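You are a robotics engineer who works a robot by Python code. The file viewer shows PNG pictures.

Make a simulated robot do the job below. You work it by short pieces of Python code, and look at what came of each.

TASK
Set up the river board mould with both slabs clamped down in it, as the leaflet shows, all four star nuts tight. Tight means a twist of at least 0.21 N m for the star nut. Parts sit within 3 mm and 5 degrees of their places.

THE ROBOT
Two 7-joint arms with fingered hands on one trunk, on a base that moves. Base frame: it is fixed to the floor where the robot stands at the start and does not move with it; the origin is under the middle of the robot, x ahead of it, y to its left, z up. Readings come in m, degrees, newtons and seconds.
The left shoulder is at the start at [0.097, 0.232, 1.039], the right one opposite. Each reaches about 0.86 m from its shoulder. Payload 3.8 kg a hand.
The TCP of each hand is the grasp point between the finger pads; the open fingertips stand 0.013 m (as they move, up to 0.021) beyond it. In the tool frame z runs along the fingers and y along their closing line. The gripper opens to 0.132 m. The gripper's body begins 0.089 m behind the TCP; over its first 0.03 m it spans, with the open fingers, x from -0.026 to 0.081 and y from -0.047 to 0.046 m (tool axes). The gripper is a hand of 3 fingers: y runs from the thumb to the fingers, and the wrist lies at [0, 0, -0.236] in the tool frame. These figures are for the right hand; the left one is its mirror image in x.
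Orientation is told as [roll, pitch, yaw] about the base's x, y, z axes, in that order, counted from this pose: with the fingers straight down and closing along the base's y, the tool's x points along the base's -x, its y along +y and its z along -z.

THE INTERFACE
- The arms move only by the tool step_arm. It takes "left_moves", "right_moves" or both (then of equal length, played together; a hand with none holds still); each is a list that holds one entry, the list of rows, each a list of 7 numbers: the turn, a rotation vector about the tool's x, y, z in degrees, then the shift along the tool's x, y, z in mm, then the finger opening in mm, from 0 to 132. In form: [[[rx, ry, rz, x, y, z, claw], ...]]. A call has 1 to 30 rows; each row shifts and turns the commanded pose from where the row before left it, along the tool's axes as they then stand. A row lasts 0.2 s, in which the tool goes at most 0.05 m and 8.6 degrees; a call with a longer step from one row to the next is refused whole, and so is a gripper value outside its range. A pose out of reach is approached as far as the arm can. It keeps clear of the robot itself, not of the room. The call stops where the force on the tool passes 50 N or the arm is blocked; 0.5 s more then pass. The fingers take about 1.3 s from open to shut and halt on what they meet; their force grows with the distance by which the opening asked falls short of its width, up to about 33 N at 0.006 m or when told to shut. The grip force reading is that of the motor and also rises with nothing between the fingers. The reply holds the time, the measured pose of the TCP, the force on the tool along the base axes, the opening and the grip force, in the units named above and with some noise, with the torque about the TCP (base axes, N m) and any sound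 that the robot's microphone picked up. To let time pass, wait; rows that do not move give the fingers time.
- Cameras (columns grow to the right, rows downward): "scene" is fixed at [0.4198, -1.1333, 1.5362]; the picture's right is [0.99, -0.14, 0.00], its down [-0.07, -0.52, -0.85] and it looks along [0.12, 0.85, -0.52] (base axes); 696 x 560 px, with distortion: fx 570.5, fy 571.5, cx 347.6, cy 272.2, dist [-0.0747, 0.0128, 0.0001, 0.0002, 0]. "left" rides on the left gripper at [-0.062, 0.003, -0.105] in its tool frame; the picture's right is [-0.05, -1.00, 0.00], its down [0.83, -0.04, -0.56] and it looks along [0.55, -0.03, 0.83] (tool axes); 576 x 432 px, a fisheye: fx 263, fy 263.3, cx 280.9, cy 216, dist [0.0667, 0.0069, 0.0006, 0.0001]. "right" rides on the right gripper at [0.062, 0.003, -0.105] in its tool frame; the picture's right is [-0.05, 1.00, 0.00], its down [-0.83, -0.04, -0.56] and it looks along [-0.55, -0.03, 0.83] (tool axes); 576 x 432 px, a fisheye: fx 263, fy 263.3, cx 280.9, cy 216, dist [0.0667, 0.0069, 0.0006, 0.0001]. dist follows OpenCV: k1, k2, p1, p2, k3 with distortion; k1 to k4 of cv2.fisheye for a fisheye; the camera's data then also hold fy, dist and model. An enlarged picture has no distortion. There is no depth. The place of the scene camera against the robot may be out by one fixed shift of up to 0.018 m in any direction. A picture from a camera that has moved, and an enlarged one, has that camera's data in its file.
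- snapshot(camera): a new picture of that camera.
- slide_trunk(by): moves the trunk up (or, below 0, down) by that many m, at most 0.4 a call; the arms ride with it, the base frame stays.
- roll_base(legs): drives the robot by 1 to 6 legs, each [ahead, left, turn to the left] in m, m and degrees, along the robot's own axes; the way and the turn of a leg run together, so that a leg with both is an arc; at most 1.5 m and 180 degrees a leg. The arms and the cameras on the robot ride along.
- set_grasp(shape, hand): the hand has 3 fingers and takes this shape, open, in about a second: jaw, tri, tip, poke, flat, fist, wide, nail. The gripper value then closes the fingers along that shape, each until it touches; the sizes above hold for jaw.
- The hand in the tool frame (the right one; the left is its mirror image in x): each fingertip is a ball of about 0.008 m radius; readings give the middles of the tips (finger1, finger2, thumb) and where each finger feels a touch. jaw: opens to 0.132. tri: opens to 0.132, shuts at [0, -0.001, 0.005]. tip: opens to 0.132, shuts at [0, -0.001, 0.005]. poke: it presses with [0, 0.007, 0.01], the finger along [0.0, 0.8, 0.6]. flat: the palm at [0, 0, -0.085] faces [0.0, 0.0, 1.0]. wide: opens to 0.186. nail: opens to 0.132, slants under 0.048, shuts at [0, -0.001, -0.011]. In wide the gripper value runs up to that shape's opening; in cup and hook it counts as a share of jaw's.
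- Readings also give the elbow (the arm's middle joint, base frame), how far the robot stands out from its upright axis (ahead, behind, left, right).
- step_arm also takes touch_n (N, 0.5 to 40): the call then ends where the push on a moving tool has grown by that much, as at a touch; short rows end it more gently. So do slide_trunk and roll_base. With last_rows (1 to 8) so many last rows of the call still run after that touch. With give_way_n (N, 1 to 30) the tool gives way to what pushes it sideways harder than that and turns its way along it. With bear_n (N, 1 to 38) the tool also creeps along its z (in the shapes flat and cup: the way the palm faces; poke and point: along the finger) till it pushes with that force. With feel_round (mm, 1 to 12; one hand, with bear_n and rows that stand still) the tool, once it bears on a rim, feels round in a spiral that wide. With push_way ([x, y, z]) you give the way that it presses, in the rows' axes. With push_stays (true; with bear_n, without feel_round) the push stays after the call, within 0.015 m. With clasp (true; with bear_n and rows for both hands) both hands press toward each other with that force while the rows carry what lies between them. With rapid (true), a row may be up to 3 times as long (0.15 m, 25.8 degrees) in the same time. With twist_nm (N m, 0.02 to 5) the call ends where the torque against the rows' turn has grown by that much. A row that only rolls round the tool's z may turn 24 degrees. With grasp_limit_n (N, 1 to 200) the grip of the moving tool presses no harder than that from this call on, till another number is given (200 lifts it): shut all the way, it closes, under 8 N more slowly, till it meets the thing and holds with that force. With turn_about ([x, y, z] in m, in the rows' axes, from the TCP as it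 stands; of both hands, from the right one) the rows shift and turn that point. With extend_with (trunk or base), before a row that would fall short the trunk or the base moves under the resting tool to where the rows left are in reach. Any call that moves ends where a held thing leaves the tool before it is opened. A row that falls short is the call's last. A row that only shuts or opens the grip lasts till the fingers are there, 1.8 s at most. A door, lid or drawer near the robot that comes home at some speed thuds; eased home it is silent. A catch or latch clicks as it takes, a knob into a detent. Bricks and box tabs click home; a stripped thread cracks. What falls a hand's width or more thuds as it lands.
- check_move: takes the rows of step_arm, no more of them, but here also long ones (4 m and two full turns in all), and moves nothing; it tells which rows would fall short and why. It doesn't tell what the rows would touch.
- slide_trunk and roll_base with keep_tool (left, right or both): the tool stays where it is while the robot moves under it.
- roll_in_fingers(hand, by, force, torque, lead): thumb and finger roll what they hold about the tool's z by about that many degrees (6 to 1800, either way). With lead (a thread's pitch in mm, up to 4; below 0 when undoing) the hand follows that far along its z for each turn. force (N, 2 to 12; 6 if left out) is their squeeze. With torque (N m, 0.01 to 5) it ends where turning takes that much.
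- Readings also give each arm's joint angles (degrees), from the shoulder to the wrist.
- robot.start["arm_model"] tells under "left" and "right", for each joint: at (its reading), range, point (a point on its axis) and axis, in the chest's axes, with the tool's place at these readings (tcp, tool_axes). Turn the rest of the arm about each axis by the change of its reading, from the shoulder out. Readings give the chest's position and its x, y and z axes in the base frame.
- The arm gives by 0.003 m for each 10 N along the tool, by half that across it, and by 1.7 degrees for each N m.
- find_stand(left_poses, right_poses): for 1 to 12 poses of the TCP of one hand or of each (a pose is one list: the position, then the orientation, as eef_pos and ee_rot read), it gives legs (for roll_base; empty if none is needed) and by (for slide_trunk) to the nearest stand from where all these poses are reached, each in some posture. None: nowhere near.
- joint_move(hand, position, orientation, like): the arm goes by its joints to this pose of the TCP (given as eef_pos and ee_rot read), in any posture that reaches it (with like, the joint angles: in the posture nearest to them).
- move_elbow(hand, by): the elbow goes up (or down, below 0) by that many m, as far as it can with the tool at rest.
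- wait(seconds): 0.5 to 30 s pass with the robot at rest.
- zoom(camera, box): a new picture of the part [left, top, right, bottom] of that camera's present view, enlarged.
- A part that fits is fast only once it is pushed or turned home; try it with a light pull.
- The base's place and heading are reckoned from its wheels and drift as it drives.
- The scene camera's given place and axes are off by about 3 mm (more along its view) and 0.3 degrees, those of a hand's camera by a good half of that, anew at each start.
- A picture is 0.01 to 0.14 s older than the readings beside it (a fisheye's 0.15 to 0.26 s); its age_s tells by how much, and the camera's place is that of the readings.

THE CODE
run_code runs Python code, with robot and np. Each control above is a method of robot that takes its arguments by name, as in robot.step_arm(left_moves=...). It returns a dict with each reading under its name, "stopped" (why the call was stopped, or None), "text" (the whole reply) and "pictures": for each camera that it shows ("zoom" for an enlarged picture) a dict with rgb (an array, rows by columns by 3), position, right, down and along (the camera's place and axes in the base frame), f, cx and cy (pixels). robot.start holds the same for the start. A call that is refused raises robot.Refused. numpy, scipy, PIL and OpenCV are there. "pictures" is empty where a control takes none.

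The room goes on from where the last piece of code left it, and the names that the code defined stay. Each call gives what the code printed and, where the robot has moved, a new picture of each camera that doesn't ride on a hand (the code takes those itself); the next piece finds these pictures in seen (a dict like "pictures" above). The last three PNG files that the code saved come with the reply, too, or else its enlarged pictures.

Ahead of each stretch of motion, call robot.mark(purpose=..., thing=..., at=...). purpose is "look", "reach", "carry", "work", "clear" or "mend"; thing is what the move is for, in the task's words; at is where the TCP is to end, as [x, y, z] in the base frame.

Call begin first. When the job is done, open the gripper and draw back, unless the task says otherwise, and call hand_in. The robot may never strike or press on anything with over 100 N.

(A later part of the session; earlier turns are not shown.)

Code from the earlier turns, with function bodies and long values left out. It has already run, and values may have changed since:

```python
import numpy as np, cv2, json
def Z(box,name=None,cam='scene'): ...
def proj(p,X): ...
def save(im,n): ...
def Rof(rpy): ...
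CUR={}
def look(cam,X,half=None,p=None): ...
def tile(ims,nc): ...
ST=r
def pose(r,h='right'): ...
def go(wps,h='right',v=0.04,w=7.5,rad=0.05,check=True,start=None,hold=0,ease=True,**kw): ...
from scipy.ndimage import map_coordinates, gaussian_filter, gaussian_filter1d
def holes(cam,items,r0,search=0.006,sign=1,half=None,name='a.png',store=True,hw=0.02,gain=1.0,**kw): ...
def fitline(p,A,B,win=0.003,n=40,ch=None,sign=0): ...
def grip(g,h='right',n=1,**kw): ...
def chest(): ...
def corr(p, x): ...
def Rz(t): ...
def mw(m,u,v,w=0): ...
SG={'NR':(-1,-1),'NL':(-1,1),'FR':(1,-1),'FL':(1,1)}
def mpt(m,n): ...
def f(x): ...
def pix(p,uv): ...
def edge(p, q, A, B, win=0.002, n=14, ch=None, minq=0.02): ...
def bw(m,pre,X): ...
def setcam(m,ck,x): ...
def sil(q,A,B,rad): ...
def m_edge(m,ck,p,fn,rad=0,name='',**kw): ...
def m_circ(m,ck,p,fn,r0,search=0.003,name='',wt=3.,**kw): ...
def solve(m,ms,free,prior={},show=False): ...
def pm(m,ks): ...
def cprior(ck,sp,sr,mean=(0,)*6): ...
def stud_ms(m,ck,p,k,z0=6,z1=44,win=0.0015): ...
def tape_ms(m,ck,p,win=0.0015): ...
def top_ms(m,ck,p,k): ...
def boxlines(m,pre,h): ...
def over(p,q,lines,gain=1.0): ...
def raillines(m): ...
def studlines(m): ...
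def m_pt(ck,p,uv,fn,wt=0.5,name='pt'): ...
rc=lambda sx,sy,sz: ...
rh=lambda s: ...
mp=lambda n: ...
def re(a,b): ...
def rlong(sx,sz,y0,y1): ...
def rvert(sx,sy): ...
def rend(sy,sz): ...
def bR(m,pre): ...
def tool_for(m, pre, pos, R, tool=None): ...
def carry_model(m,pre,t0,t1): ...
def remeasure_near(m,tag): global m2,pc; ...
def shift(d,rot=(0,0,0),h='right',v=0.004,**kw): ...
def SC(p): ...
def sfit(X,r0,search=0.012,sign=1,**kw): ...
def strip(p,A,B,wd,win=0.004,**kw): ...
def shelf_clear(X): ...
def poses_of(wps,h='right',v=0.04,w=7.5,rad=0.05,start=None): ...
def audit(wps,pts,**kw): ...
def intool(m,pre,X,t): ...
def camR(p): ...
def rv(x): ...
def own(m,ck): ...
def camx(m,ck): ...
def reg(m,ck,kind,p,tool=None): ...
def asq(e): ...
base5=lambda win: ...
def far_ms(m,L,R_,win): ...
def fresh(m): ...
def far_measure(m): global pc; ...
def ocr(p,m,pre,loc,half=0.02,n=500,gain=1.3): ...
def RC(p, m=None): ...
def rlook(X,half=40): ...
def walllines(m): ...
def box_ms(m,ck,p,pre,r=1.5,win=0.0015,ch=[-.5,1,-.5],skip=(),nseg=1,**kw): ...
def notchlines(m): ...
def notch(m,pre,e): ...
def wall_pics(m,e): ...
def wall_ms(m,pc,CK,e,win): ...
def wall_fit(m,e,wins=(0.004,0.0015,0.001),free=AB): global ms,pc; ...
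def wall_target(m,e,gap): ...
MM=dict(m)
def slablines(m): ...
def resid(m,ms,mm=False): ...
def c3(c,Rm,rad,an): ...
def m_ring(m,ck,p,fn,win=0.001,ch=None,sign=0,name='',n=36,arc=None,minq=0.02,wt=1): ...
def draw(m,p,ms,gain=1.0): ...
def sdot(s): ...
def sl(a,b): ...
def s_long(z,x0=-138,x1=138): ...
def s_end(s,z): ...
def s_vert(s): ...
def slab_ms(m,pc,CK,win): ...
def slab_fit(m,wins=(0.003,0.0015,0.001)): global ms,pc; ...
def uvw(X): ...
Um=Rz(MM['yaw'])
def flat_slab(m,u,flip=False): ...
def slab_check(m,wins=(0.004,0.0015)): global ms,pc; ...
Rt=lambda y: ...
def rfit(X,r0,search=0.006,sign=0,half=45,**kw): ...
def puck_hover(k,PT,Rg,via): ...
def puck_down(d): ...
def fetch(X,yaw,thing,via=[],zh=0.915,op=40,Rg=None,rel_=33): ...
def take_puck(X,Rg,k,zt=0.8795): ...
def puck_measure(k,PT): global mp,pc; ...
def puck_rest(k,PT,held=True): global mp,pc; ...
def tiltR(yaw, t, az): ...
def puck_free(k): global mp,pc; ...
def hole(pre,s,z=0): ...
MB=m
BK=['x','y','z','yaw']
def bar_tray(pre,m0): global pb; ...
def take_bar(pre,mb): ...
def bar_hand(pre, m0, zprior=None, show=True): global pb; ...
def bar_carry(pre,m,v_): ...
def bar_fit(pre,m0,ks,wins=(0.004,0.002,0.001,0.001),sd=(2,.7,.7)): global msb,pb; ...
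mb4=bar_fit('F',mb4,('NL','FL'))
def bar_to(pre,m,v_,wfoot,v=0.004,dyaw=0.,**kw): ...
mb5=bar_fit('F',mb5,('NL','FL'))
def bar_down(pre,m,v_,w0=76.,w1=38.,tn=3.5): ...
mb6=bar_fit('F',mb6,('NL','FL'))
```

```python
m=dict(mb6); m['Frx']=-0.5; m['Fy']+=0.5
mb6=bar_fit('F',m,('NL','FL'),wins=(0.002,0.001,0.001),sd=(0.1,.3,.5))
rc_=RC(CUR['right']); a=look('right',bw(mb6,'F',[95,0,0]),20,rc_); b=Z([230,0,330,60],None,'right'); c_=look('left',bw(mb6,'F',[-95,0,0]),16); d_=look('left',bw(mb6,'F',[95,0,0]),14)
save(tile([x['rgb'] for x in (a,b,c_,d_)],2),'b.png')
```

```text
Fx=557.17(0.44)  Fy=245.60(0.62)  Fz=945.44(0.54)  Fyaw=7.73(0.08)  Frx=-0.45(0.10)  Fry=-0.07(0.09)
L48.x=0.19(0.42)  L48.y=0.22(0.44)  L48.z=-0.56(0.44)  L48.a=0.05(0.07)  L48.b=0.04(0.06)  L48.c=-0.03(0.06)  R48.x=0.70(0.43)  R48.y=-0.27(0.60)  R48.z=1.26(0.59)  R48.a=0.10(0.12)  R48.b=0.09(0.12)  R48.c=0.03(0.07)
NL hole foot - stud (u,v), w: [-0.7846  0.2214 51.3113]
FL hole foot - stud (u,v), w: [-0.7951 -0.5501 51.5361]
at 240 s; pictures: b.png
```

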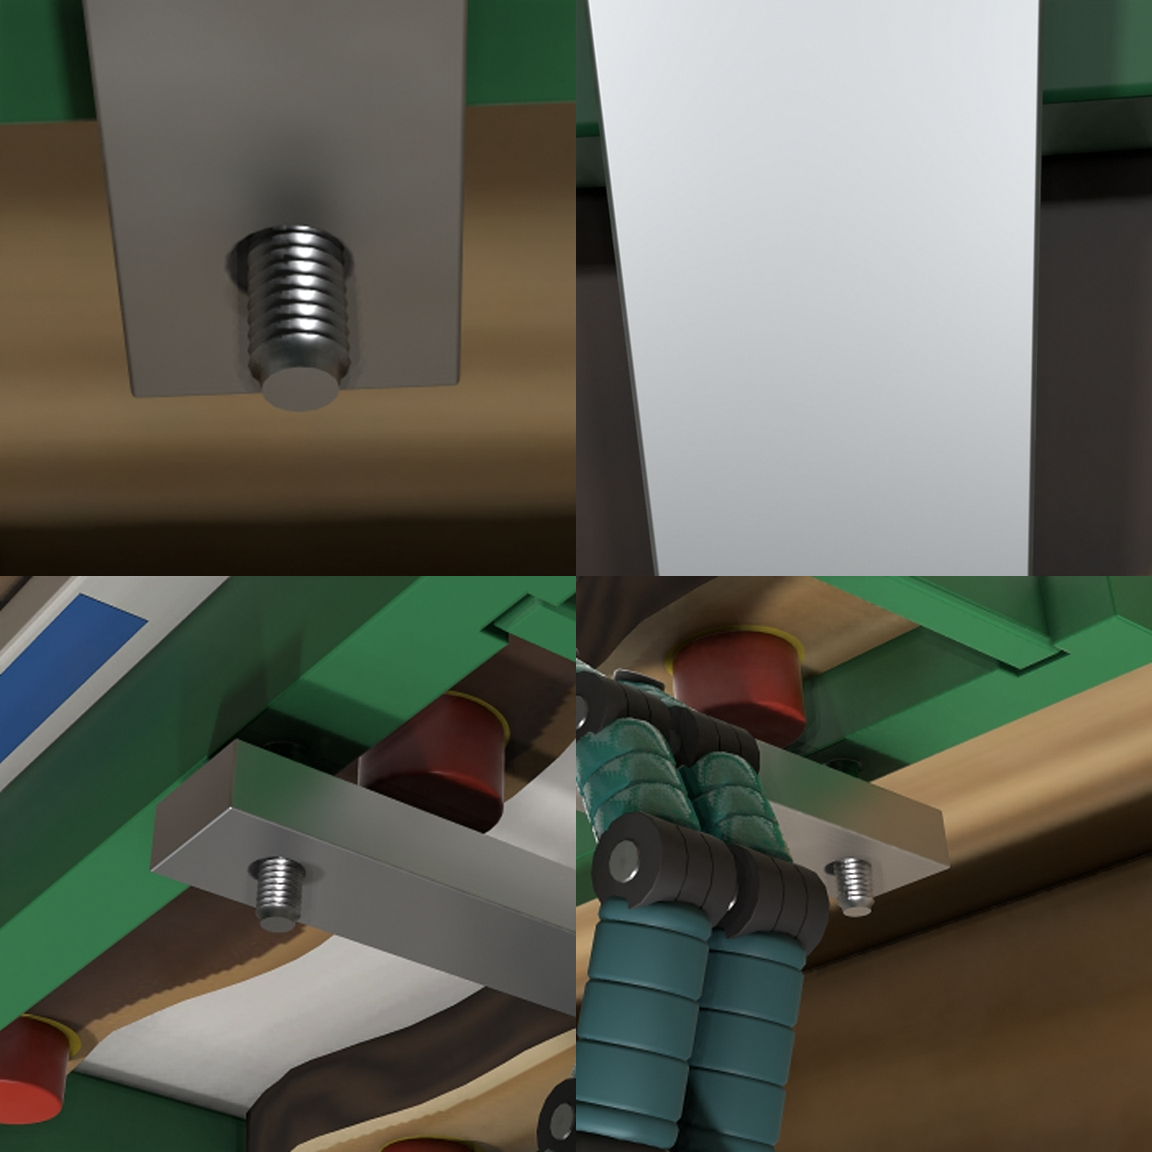

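```python
p,R=pose(ST); t0=pose(ST); dl=Um@np.array([0.0008,0.0004,0])
r=go([(p+dl+[0,0,0.0002],R),(p+dl+[0,0,-0.014],R)],v=0.003,rad=0.0005,hold=1,touch_n=5)
m=carry_model(mb6,'F',t0,pose(ST)); print(uvw(bw(m,'F',[0,0,-14])))
mb7=bar_fit('F',m,('NL','FL'),wins=(0.002,0.001,0.001),sd=(0.2,.3,.5))
save(tile([draw(mb7,pb[k],msb,1.0) for k in ('Ln','Lf','Rf') if k in pb],3),'b.png')
```

```text
t 242.4 pos [0.558  0.2456 0.9355] rot [0.6, 0.3, 7.7] F [0.7, 0.6, -0.3] M [-0.02, 0.02, -0.01] w 0.0237 gf 32.4 q [103.0, 18.1, -68.5, 70.2, 86.2, -93.3, 1.9] stopped: stopped in row 8 (right hand): the force on the tool changed by as much as was asked; the commanded pose now lies on the row's line, as far along as the tool got
   > right_touch: [[0.0125, 0.0139, 0.0051], [-0.0121, 0.0141, 0.0041], [0.0002, -0.0138, 0.003]]
   > right joints allow a turn about the tool's z of: [170.0, -170.0]
   > stopped in row 8 (right hand): the force on the tool changed by as much as was asked; the commanded pose now lies on the row's line, as far along as the tool got
[-0.1955 89.7766 41.7236]
Fx=557.44(0.44)  Fy=245.91(0.63)  Fz=934.77(0.53)  Fyaw=7.77(0.08)  Frx=-0.18(0.17)  Fry=-0.06(0.09)
L49.x=0.15(0.42)  L49.y=0.21(0.45)  L49.z=-0.38(0.44)  L49.a=0.04(0.07)  L49.b=0.03(0.06)  L49.c=-0.03(0.06)  R49.x=0.34(0.43)  R49.y=0.16(0.60)  R49.z=0.48(0.58)  R49.a=0.07(0.12)  R49.b=0.09(0.12)  R49.c=0.05(0.07)
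NL hole foot - stud (u,v), w: [-0.4795  0.4902 40.6564]
FL hole foot - stud (u,v), w: [-0.4895 -0.1448 40.8677]
at 242 s; pictures: scene, b.png
```

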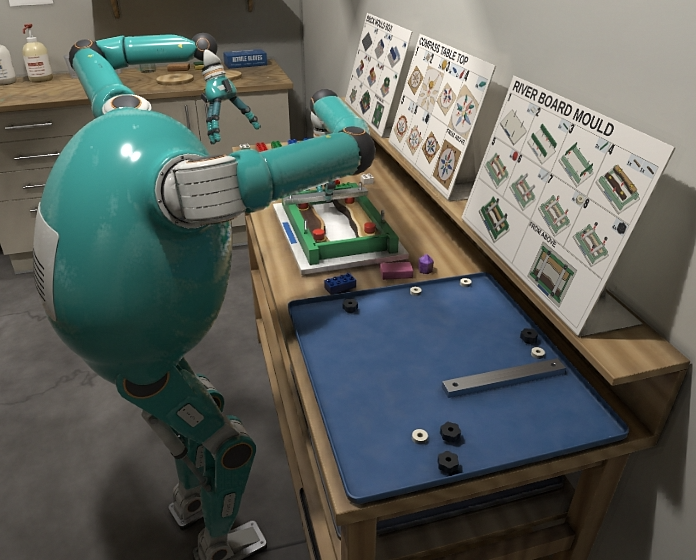

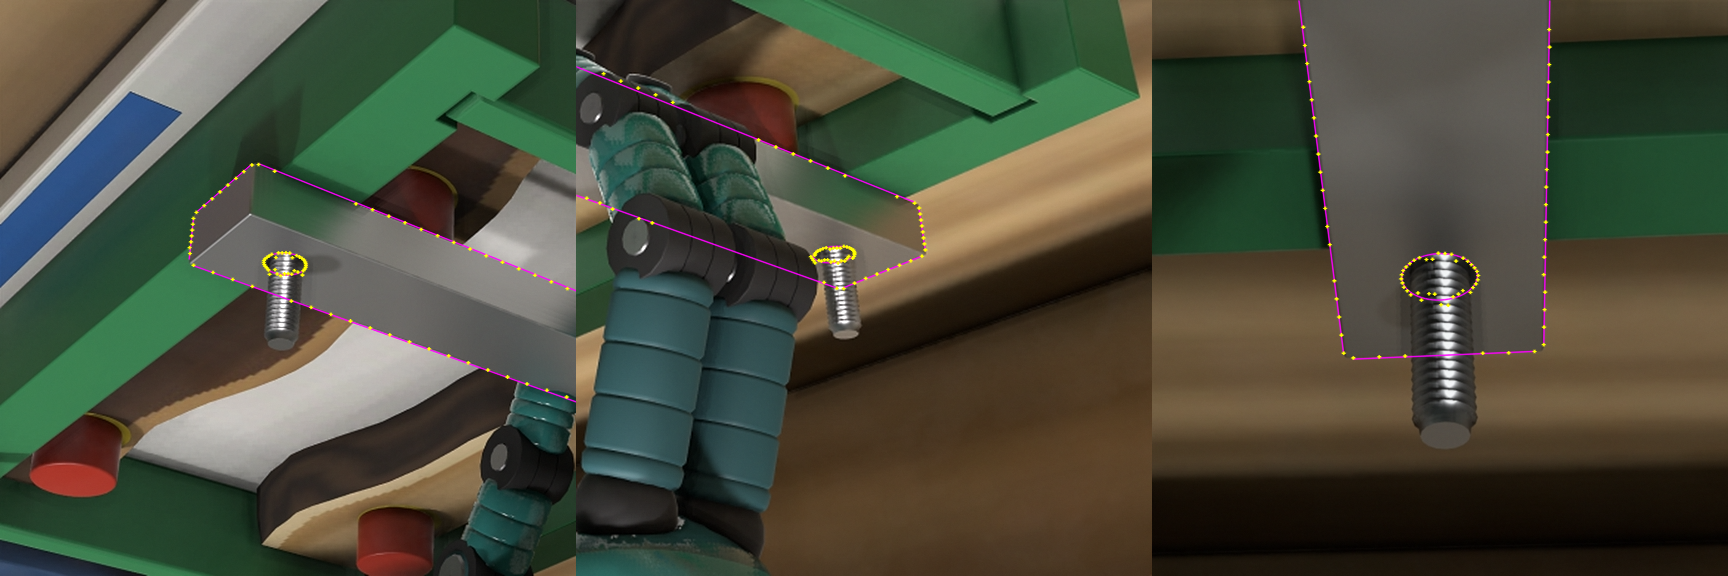

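```python
rc_=corr(pb['Rf'],camx(mb7,[e['ck'] for e in msb if e['p'] is pb['Rf']][0]))
ws=np.arange(57,72,0.02); X=np.array([mw(mb7,95-3.8,90,w) for w in ws]); uv=proj(rc_,X)
prof=np.mean([pix(pb['Rf'],uv+[dx,0]).mean(-1) for dx in(-6,-3,0,3,6)],0); prof=prof-gaussian_filter1d(prof,60)
Ps=np.arange(0.8,2.5,0.005); A=[abs((prof*np.exp(2j*np.pi*ws/P)).sum()) for P in Ps]; print('pitch',Ps[np.argmax(A)])
p,R=pose(ST); Rg=Rof([0,0,6.8])
robot.mark(purpose='clear',thing='steel bar',at=[float(p[0]),float(p[1]),0.98]); grip(38)
robot.mark(purpose='reach',thing='steel bar',at=[0.79,-0.443,0.878]); p,R=pose(ST)
r=go([((p[0],p[1],0.99),R,38),((0.63,-0.15,0.99),Rg,42),((0.745,-0.42,0.945),Rg,42),((0.784,-0.4445,0.914),Rg,42)],v=0.045,rad=[0.02,0.08,0.04],hold=2)
if r: mb=bar_tray('E',MB)
```

```text
pitch 1.2500000000000004
t 243.6 pos [0.5579 0.2457 0.935 ] rot [0.6, 0.3, 7.7] F [-0.2, -0.5, 0.1] M [0.0, -0.04, -0.03] w 0.0372 gf 0.0 q [103.0, 18.0, -68.5, 70.2, 86.1, -93.2, 1.9] stopped: None
   > right joints allow a turn about the tool's z of: [170.0, -170.0]
   tips [[0.0118, 0.0272, 0.0048], [-0.0122, 0.027, 0.0051], [0.0006, -0.0278, 0.0037]]
t 248.1 pos [ 0.7858 -0.4446  0.9141] rot [0.3, 0.1, 6.9] F [-0.1, 0.2, -0.4] M [0.02, -0.02, -0.01] w 0.0405 gf 0.1 q [55.0, 105.4, -59.6, 78.9, 109.9, -73.4, -81.2] stopped: None
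   > right joints allow a turn about the tool's z of: [250.0, -90.0]
Ex=790.03(0.12)  Ey=-443.24(0.04)  Ez=878.01(0.23)  Eyaw=6.86(0.03)  Erx=-0.03(0.29)  Ery=-0.22(0.17)
at 248 s; pictures: scene, b.png
```

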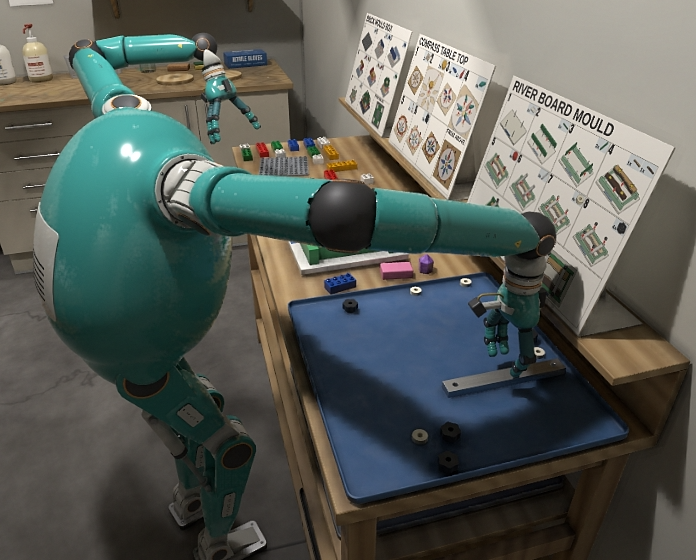

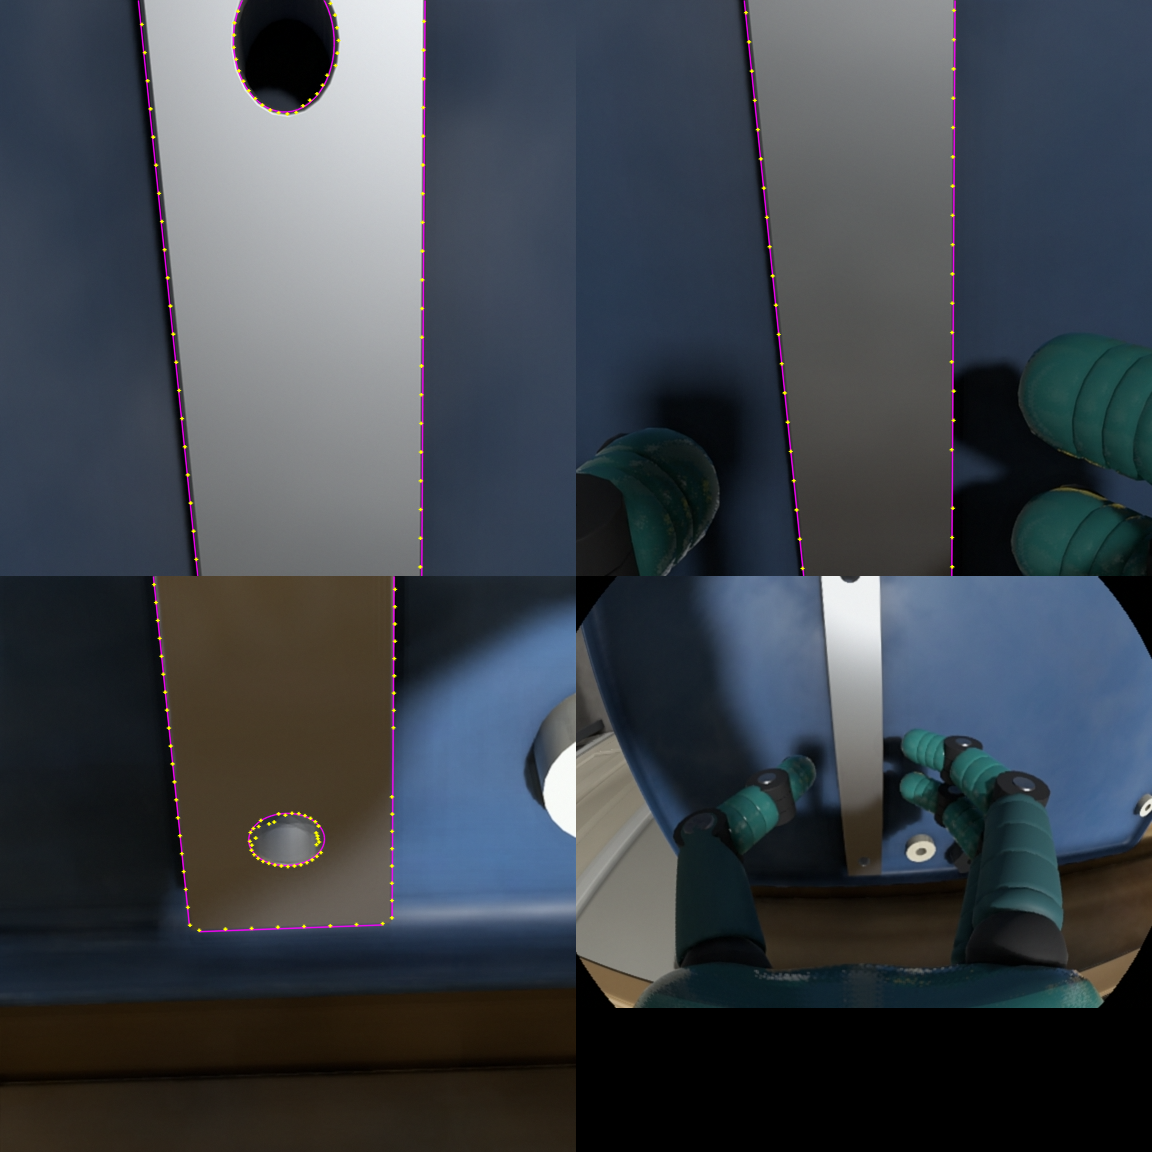

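```python
PS4=look('right',(0.876,-0.391,0.868),25,RC(CUR['right'])); PS4t=pose(ST)
r=take_bar('E',mb)
assert r and ST['right_grip_force']>25 if 'right_grip_force' in ST else r
mb2=bar_hand('E',mb); tb=pose(ST)
it=intool(mb2,'E',[0,0,0],tb)*1000; assert it[2]<2.2 and abs(it[0])<4
robot.mark(purpose='carry',thing='steel bar',at=[float(x) for x in mw(MM,0,-90,54)])
def bar_carry(pre,m,v_,h=5):
    tp,tR=tool_for(m,pre,mw(MM,0,v_,74.85+h+14),Rz(MM['yaw']))
    p,R=pose(ST)
    wps=[(p+[-0.003,0,0.02],R),(p+[-0.045,0.0,0.043],R),((0.66,p[1]+0.08,0.95),R),((0.61,-0.15,0.992),tR),(np.r_[tp[0]+0.001,tp[1]-0.008,0.992],tR),(tp,tR)]
    return go(wps,v=0.032,rad=[0.01,0.02,0.05,0.08,0.015],hold=3)
r=bar_carry('E',mb2,-90,3)
if r:
    mb4=bar_fit('E',carry_model(mb2,'E',tb,pose(ST)),('NR','FR'),sd=(0.7,.5,.7))
    save(tile([draw(mb4,pb[k],msb,1.0) for k in ('Ln','Lf','Rn','Rf','Rw','RFL') if k in pb],3),'b.png')
```

```text
t 250.2 pos [ 0.7873 -0.4435  0.8774] rot [-0.3, -0.2, 6.8] F [-0.8, 0.3, 2.2] M [0.06, 0.05, -0.01] w 0.0385 gf 0.1 q [57.1, 102.8, -66.3, 78.4, 109.2, -68.3, -80.7] stopped: None
   > right_touch: [[0.0121, 0.0266, 0.0138], [-0.0118, 0.0264, 0.0143], -]
   > right joints allow a turn about the tool's z of: [250.0, -90.0]
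t 251.2 pos [ 0.7872 -0.4437  0.8777] rot [-0.4, -0.2, 6.8] F [0.3, -0.1, 2.0] M [-0.02, 0.03, 0.0] w 0.0234 gf 28.7 q [57.2, 102.8, -66.2, 78.5, 109.0, -68.4, -80.6] stopped: None
   > right_touch: [[0.0126, 0.0152, 0.007], [-0.0107, 0.0146, 0.0066], [-0.0001, -0.0188, 0.0088]]
   > right joints allow a turn about the tool's z of: [250.0, -90.0]
   tips [[0.0119, 0.0205, 0.0051], [-0.0123, 0.0209, 0.004], [0.0, -0.0211, 0.0051]]
Ex=790.07(0.69)  Ey=-443.16(0.10)  Ez=875.00(0.38)  Eyaw=6.77(0.04)  Erx=0.76(0.89)  Ery=-0.57(0.22)
in tool [[ 92.0894   0.278    3.3183]
 [ -2.9086   0.2159   2.7118]
 [-97.9067   0.1538   2.1054]]
Traceback (most recent call last):
  File "code125", line 6, in <module>
    it=intool(mb2,'E',[0,0,0],tb)*1000; assert it[2]<2.2 and abs(it[0])<4
                                               ^^^^^^^^^^^^^^^^^^^^^^^^^^
AssertionError
at 251 s; pictures: scene, b.png
```

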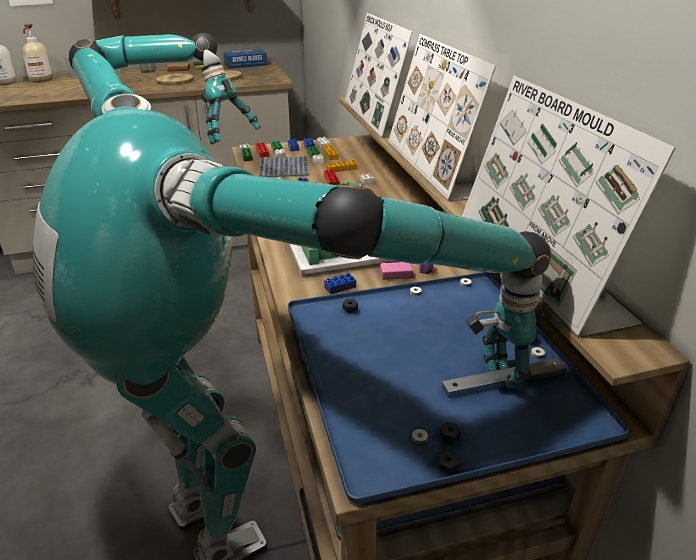

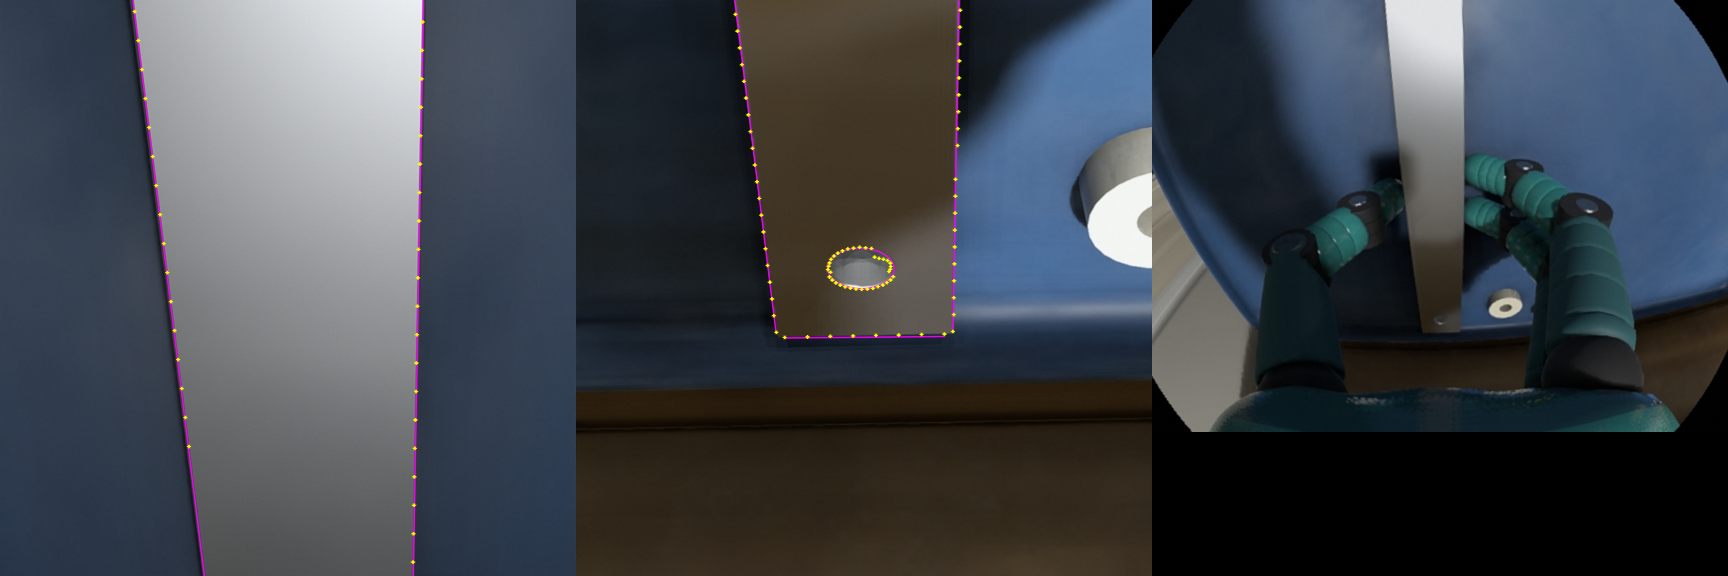

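```python
robot.mark(purpose='carry',thing='steel bar',at=[float(x) for x in mw(MM,0,-90,54)])
p,R=pose(ST)
r=go([(p+[-0.003,0,0.018],R)],v=0.005,hold=2)
mb3=bar_hand('E',carry_model(mb2,'E',tb,pose(ST))); tb3=pose(ST); print(ST['right_fingertips'])
```

```text
t 252.8 pos [ 0.7841 -0.4439  0.8964] rot [-0.3, -0.2, 6.8] F [-0.2, -0.5, -2.5] M [0.02, 0.02, 0.0] w 0.025 gf 32.7 q [57.8, 104.6, -65.2, 79.7, 109.5, -70.2, -80.4] stopped: None
   > right_touch: [[0.0121, 0.0147, 0.0041], [-0.0119, 0.0155, 0.0051], [-0.0004, -0.0131, 0.0031]]
   > right joints allow a turn about the tool's z of: [250.0, -90.0]
Ex=786.96(0.71)  Ey=-442.91(0.10)  Ez=895.42(0.36)  Eyaw=6.87(0.04)  Erx=0.23(0.87)  Ery=-0.02(0.22)
in tool [[ 92.0502   0.5348   0.6813]
 [ -2.9493   0.6539   0.9846]
 [-97.9487   0.773    1.288 ]]
[[0.0125, 0.0202, 0.0049], [-0.0119, 0.0207, 0.0045], [0.0006, -0.0187, 0.003]]
at 253 s; pictures: scene, b.png
```

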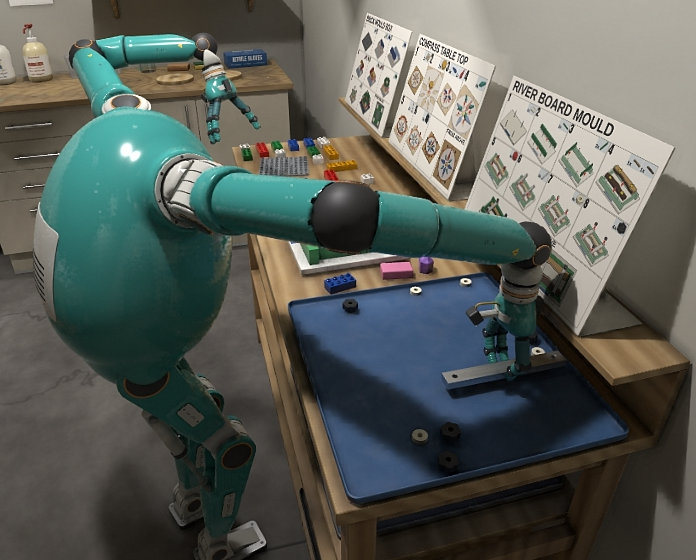

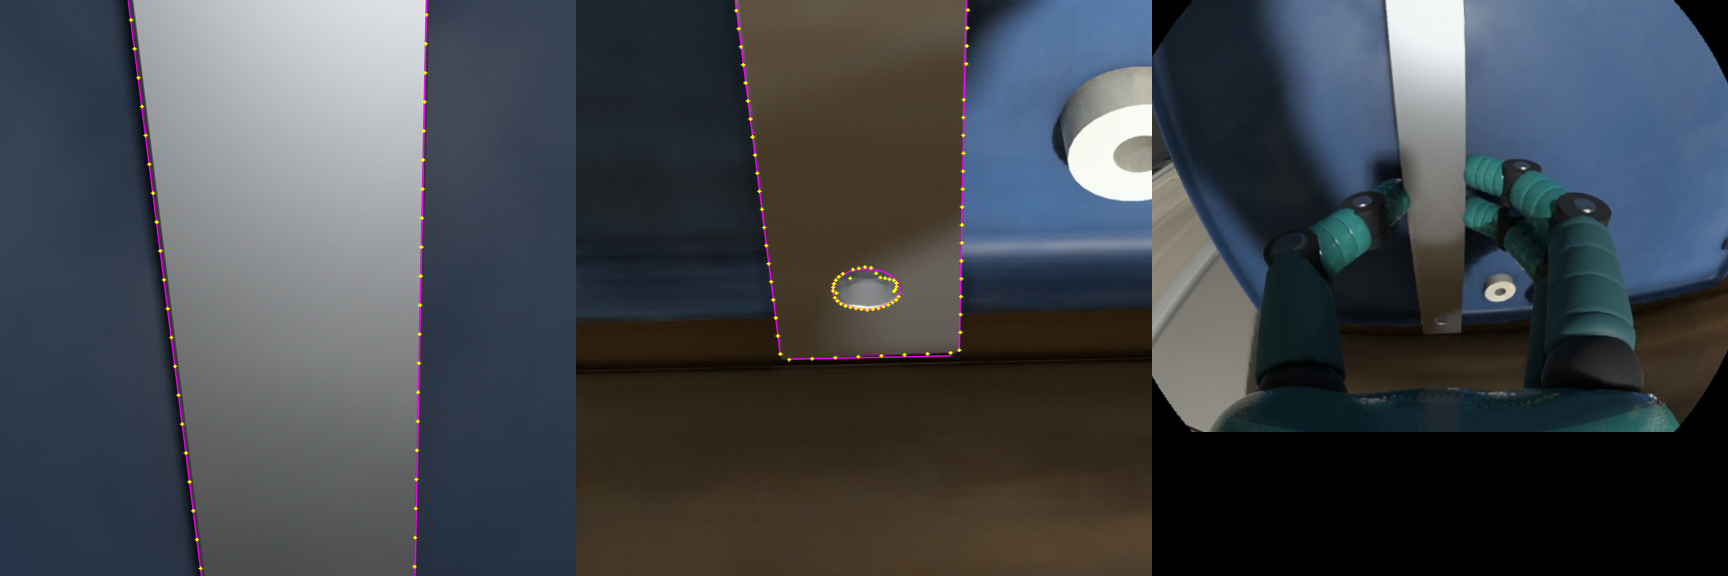

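```python
def bar_carry(pre,m,v_,h=5):
    tp,tR=tool_for(m,pre,mw(MM,0,v_,74.85+h+14),Rz(MM['yaw']))
    p,R=pose(ST)
    wps=[(p+[-0.04,0.0,0.025],R),((0.66,p[1]+0.08,0.95),R),((0.61,-0.15,0.992),tR),(np.r_[tp[0]+0.001,tp[1]-0.006,0.992],tR),(tp,tR)]
    return go(wps,v=0.034,rad=[0.02,0.05,0.08,0.012],hold=3)
r=bar_carry('E',mb3,-90,3)
if r:
    mb4=bar_fit('E',carry_model(mb3,'E',tb3,pose(ST)),('NR','FR'),sd=(0.7,.5,.7))
    save(tile([draw(mb4,pb[k],msb,1.0) for k in ('Ln','Lf','Rn','Rf','Rw','RFL') if k in pb],3),'b.png')
```

```text
t 257.4 pos [0.5822 0.0665 0.9727] rot [-0.5, 0.1, 7.6] F [0.4, 0.8, -2.8] M [-0.04, -0.03, -0.01] w 0.025 gf 32.8 q [94.5, 48.6, -61.0, 108.6, 92.1, -99.2, 9.0] stopped: None
   > right_touch: [[0.0124, 0.0145, 0.0037], [-0.012, 0.0149, 0.0053], [-0.0005, -0.0128, 0.003]]
   > right joints allow a turn about the tool's z of: [160.0, -180.0]
Ex=584.45(0.23)  Ey=68.92(0.32)  Ez=970.71(0.44)  Eyaw=7.59(0.10)  Erx=-1.05(0.28)  Ery=0.57(0.08)
L53.x=-0.03(0.34)  L53.y=0.16(0.42)  L53.z=-0.47(0.44)  L53.a=0.11(0.06)  L53.b=0.05(0.06)  L53.c=-0.02(0.04)  R53.x=-1.60(0.36)  R53.y=0.96(0.34)  R53.z=-0.20(0.43)  R53.a=0.04(0.12)  R53.b=0.03(0.13)  R53.c=-0.08(0.09)
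NR hole foot - stud (u,v), w: [ 1.6227  1.5452 77.6377]
FR hole foot - stud (u,v), w: [ 1.6006  0.3279 75.7535]
at 257 s; pictures: scene, b.png
```

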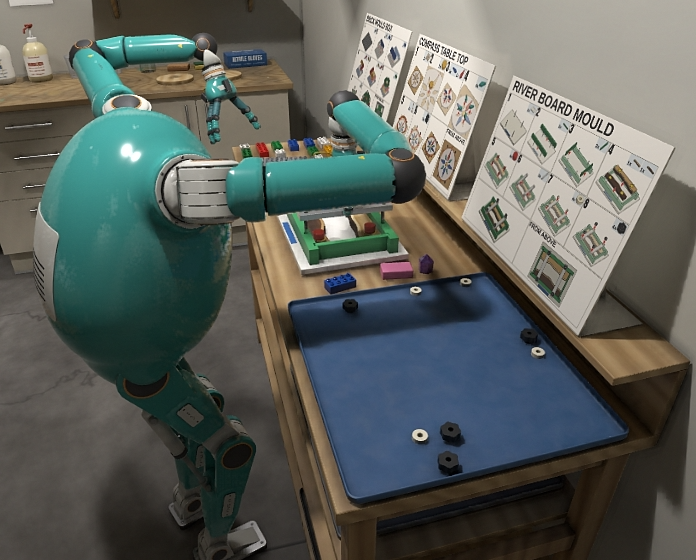

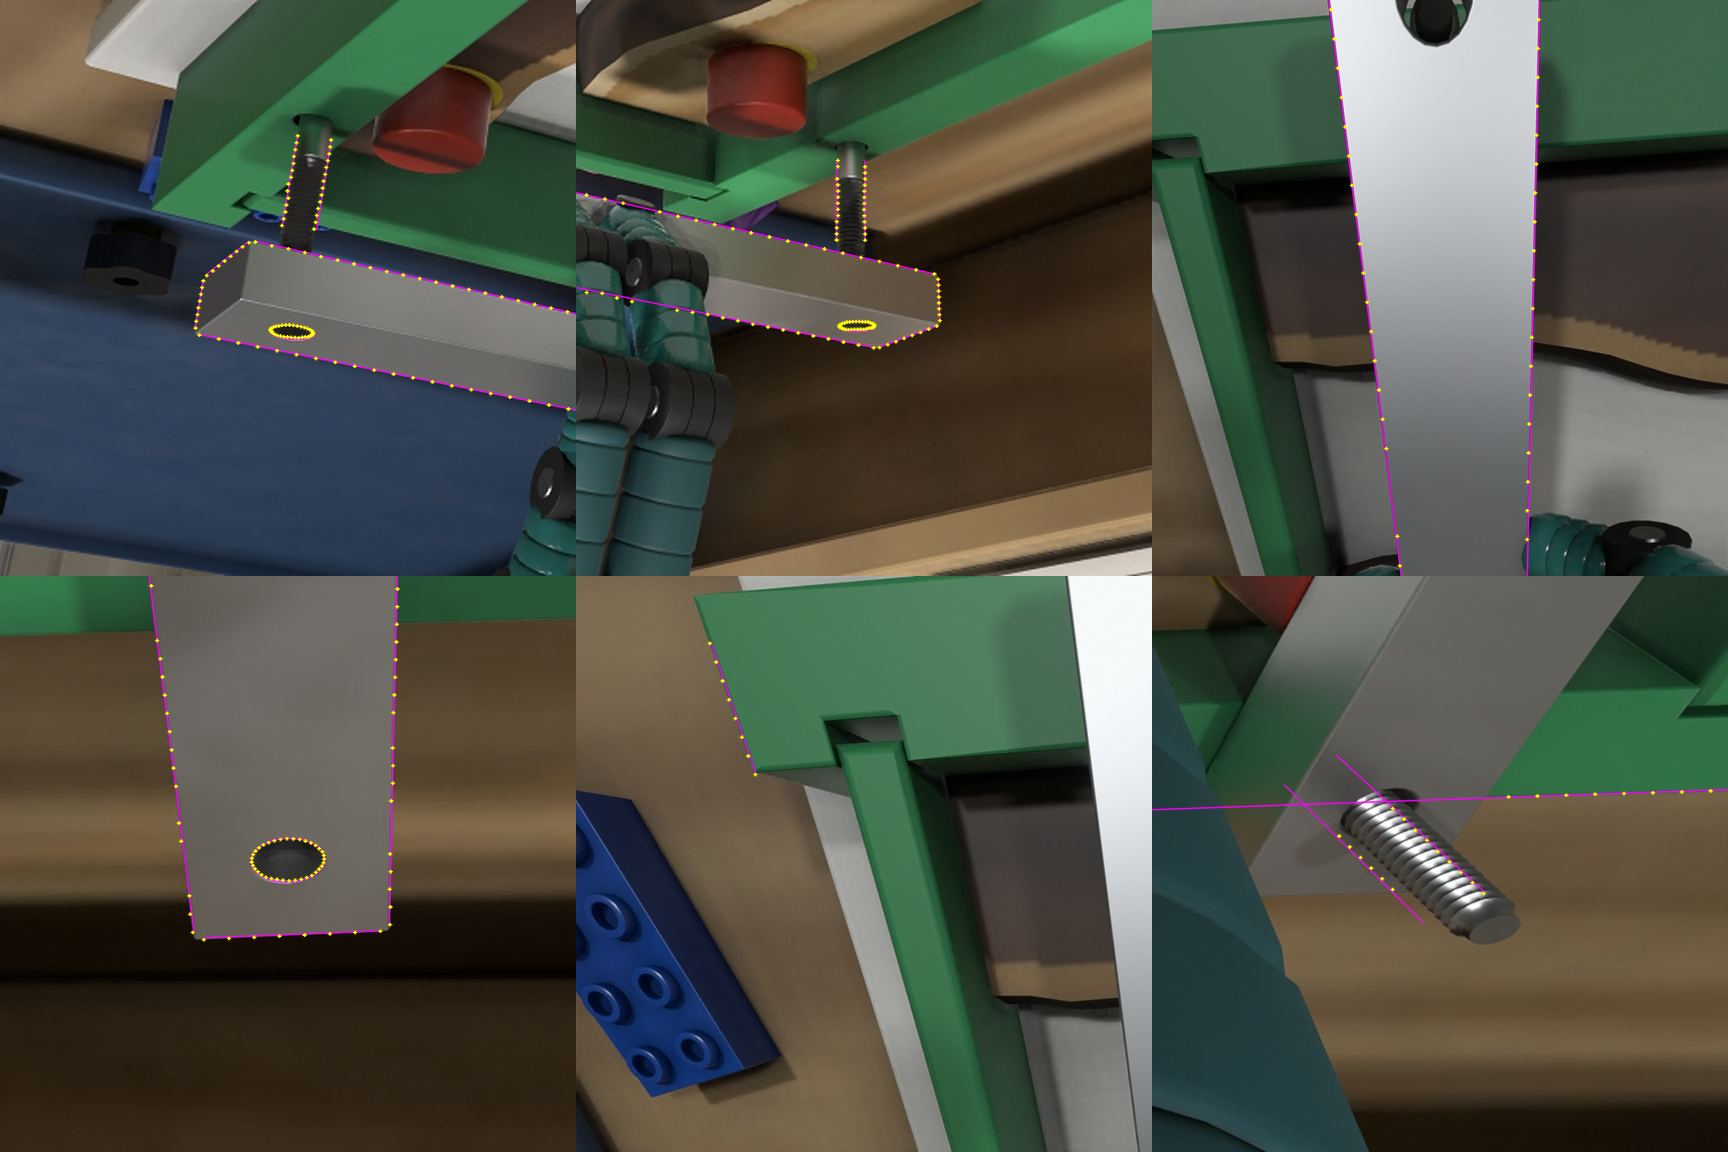

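```python
def bar_fit(pre,m0,ks,wins=(0.004,0.002,0.001,0.001),sd=(2,.7,.7),w0=56):
    global pb,msb
    m=dict(m0); L,R_,prr=fresh(m); prr.update(cprior(R_,1.8,.15)); rc_=RC(CUR['right'])
    kn,kf=ks; pb={}; v=SG[kn][1]
    pb['Ln']=look('left',(mpt(m,'s'+kn)+bw(m,pre,[-95,0,-7]))/2,45 if v>0 else 32); pb['Lf']=look('left',(mpt(m,'s'+kf)+bw(m,pre,[95,0,-7]))/2,36 if v>0 else 28); pb['Lc']=look('left',bw(m,pre,[0,0,-7]),80)
    pb['Rn']=Z([160,0,400,100],None,'right'); pb['Rf']=look('right',bw(m,pre,[90,0,0]),50,rc_); pb['Rc']=look('right',bw(m,pre,[-40,0,0]),80,rc_)
    pb['Rw']=look('right',mw(m,-60,v*150,40),70,rc_)
    ko=[]
    for k in SG:
        u=proj(rc_,mpt(m,'s'+k))
        if SG[k][1]!=v and 20<u[0]<556 and 10<u[1]<412: pb['R'+k]=look('right',mw(m,SG[k][0]*95,SG[k][1]*90,65),25,rc_); ko.append(k)
    o={k:m[pre+k] for k in BK+['rx','ry']}
    for it,win in enumerate(wins):
        w2=min(win,0.003)
        ms=m_ring(m,R_,pb['Rf'],hole(pre,1),w2,None,0,'hf')+m_ring(m,L,pb['Ln'],hole(pre,-1),w2,None,0,'hn')+m_ring(m,L,pb['Lf'],hole(pre,1),w2,None,0,'hf')
        if it>0: ms+=m_ring(m,R_,pb['Rn'],hole(pre,-1),0.001,None,1,'hn')
        for k in ('Rn','Rf','Rc'): ms+=box_ms(m,R_,pb[k],pre,0.3,win,None)
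        for k in ('Ln','Lf','Lc'): ms+=box_ms(m,L,pb[k],pre,0.3,win,None)
        zb=uvw(bw(m,pre,[0,0,-14]))[2]
        if zb>62: ms+=stud_ms(m,L,pb['Ln'],kn,43,min(66,zb-10),0.001)+stud_ms(m,L,pb['Lf'],kf,43,min(66,zb-10),0.001)
        if it>0:
            for k in ko:
                pk=pb['R'+k]; fn=lambda m,k=k:mpt(m,'s'+k)
                ms+=m_ring(m,R_,pk,lambda m,k=k:(mpt(m,'s'+k),np.eye(3),0.0029),0.0007,None,0,'tip') if it>1 else (m_pt(R_,pk,TIPUV,fn,1.0) if TIPUV else [])
            for k in ['Rn','Rw']+['R'+k for k in ko]:
                for b in 'AB': ms+=[dict(e,wt=0.5) for e in box_ms(m,R_,pb[k],b,1.5,win,skip=('x--','x+-','y--','y+-'))]
        m=solve(m,ms,[],{**prr,**{pre+k:(o[k],3) for k in 'xyz'},pre+'yaw':(o['yaw'],sd[2]),pre+'rx':(o['rx'],sd[0]),pre+'ry':(o['ry'],sd[1])})
    pm(m,[pre+k for k in BK+['rx','ry']]); pm(m,prr); msb=ms
    for s,k in((-1,kn),(1,kf)): print(k,'hole foot - stud (u,v), w:',uvw(bw(m,pre,[s*95,0,-14]))-[SG[k][0]*m['b']/2,SG[k][1]*m['a']/2,0])
    m['_R']=R_; return m
TIPUV=None
mb4b=bar_fit('E',mb4,('NR','FR'),sd=(0.7,.5,.7))
def dr2(m,k,pts):
    im=draw(m,pb[k],msb,1.0); q=corr(pb[k],camx(m,m['_R']))
    for X in pts: cv2.polylines(im,[np.round(proj(q,X)*16).astype(np.int32)],False,(0,255,255),1,cv2.LINE_AA,4)
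    return im
an=np.linspace(0,6.2832,40)
save(tile([cv2.resize(dr2(mb4b,'Rn',[c3(mpt(mb4b,'sNR'),np.eye(3),r_,an) for r_ in (0.0029,)]),None,fx=2,fy=2,interpolation=cv2.INTER_CUBIC),dr2(mb4b,'RFL',[c3(mpt(mb4b,'sFL'),np.eye(3),0.0029,an)])],2),'b.png')
```

```text
Ex=584.75(0.12)  Ey=68.51(0.19)  Ez=970.95(0.29)  Eyaw=7.70(0.05)  Erx=-1.24(0.27)  Ery=0.49(0.07)
L54.x=-0.07(0.32)  L54.y=0.20(0.41)  L54.z=-0.41(0.42)  L54.a=0.09(0.06)  L54.b=0.02(0.06)  L54.c=-0.02(0.04)  R54.x=0.52(0.14)  R54.y=0.76(0.19)  R54.z=-0.87(0.26)  R54.a=0.10(0.09)  R54.b=0.08(0.11)  R54.c=0.04(0.04)
NR hole foot - stud (u,v), w: [ 1.8711  0.872  77.7613]
FR hole foot - stud (u,v), w: [ 1.8533  0.0186 76.1277]
at 257 s; pictures: none, as the robot has not moved
```

```python
a=dr2(mb4b,'Rn',[c3(mpt(mb4b,'sNR'),np.eye(3),r_,an) for r_ in (0.0029,)]); print(a.shape)
b=dr2(mb4b,'RFL',[c3(mpt(mb4b,'sFL'),np.eye(3),0.0029,an)]); print(b.shape)
save(cv2.resize(a,None,fx=2,fy=2,interpolation=cv2.INTER_CUBIC),'a.png'); save(b,'b.png')
```

```text
(576, 576, 3)
(576, 576, 3)
at 257 s; pictures: a.png, b.png
```

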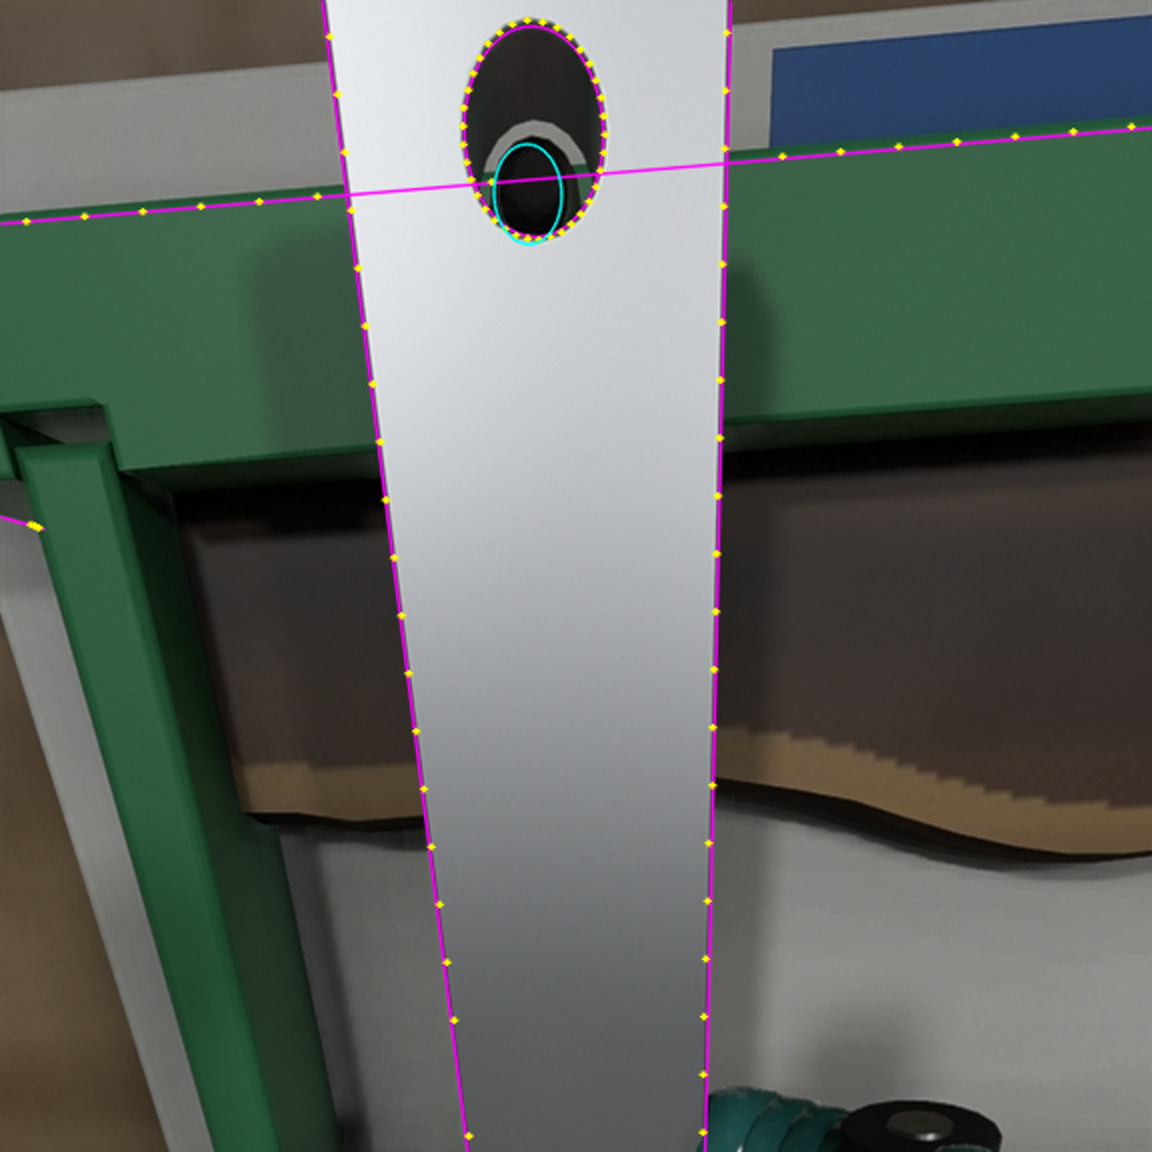

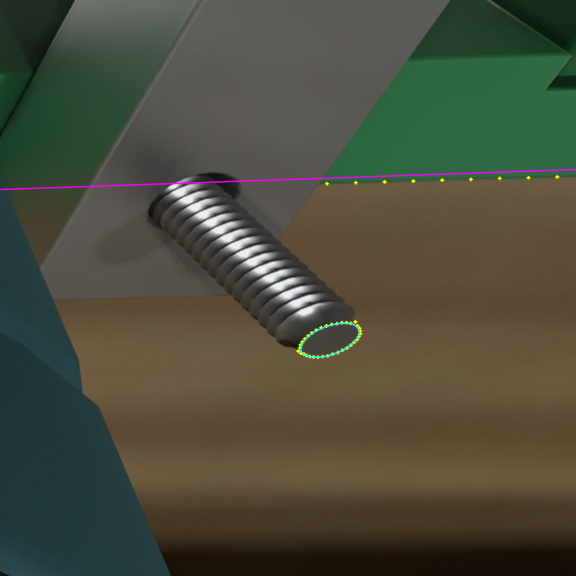

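```python
p,R=pose(ST); t0=pose(ST); dl=Um@np.array([-0.0013,-0.0002,0])
r=go([(p+dl+[0,0,-0.0005],R),(p+dl+[0,0,-0.006],R),(p+dl+[0,0,-0.0395],R)],v=0.0035,rad=0.0005,hold=1,touch_n=5)
m=carry_model(mb4b,'E',t0,pose(ST)); print(uvw(bw(m,'E',[0,0,-14])))
mb6=bar_fit('E',m,('NR','FR'),wins=(0.002,0.001,0.001),sd=(0.3,.3,.5))
save(tile([draw(mb6,pb[k],msb,1.0) for k in ('Ln','Lf','Rn','Rf') if k in pb],2),'b.png')
```

```text
t 260.6 pos [0.5808 0.0674 0.9349] rot [-0.4, 0.0, 7.6] F [0.0, 0.3, 0.0] M [0.02, -0.02, 0.0] w 0.0251 gf 33.0 q [91.5, 48.1, -64.0, 109.3, 88.3, -95.6, 9.1] stopped: stopped in row 13 (right hand): the force on the tool changed by as much as was asked; the commanded pose now lies on the row's line, as far along as the tool got
   > right_touch: [[0.0123, 0.0139, 0.0045], [-0.0123, 0.0153, 0.0049], [0.0001, -0.0138, 0.0025]]
   > right joints allow a turn about the tool's z of: [160.0, -180.0]
   > stopped in row 13 (right hand): the force on the tool changed by as much as was asked; the commanded pose now lies on the row's line, as far along as the tool got
[  0.6279 -88.4422  39.1516]
Ex=583.61(0.56)  Ey=67.32(0.68)  Ez=934.34(0.42)  Eyaw=7.82(0.12)  Erx=-0.95(0.22)  Ery=-0.02(0.09)
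L55.x=-0.19(0.38)  L55.y=0.09(0.44)  L55.z=-0.12(0.44)  L55.a=0.02(0.07)  L55.b=0.02(0.06)  L55.c=-0.03(0.07)  R55.x=0.02(0.56)  R55.y=-1.13(0.68)  R55.z=0.78(0.43)  R55.a=-0.16(0.13)  R55.b=0.22(0.12)  R55.c=0.16(0.12)
NR hole foot - stud (u,v), w: [ 0.7031 -0.2858 40.2994]
FR hole foot - stud (u,v), w: [ 0.6938 -0.7298 40.3575]
at 261 s; pictures: scene, b.png
```

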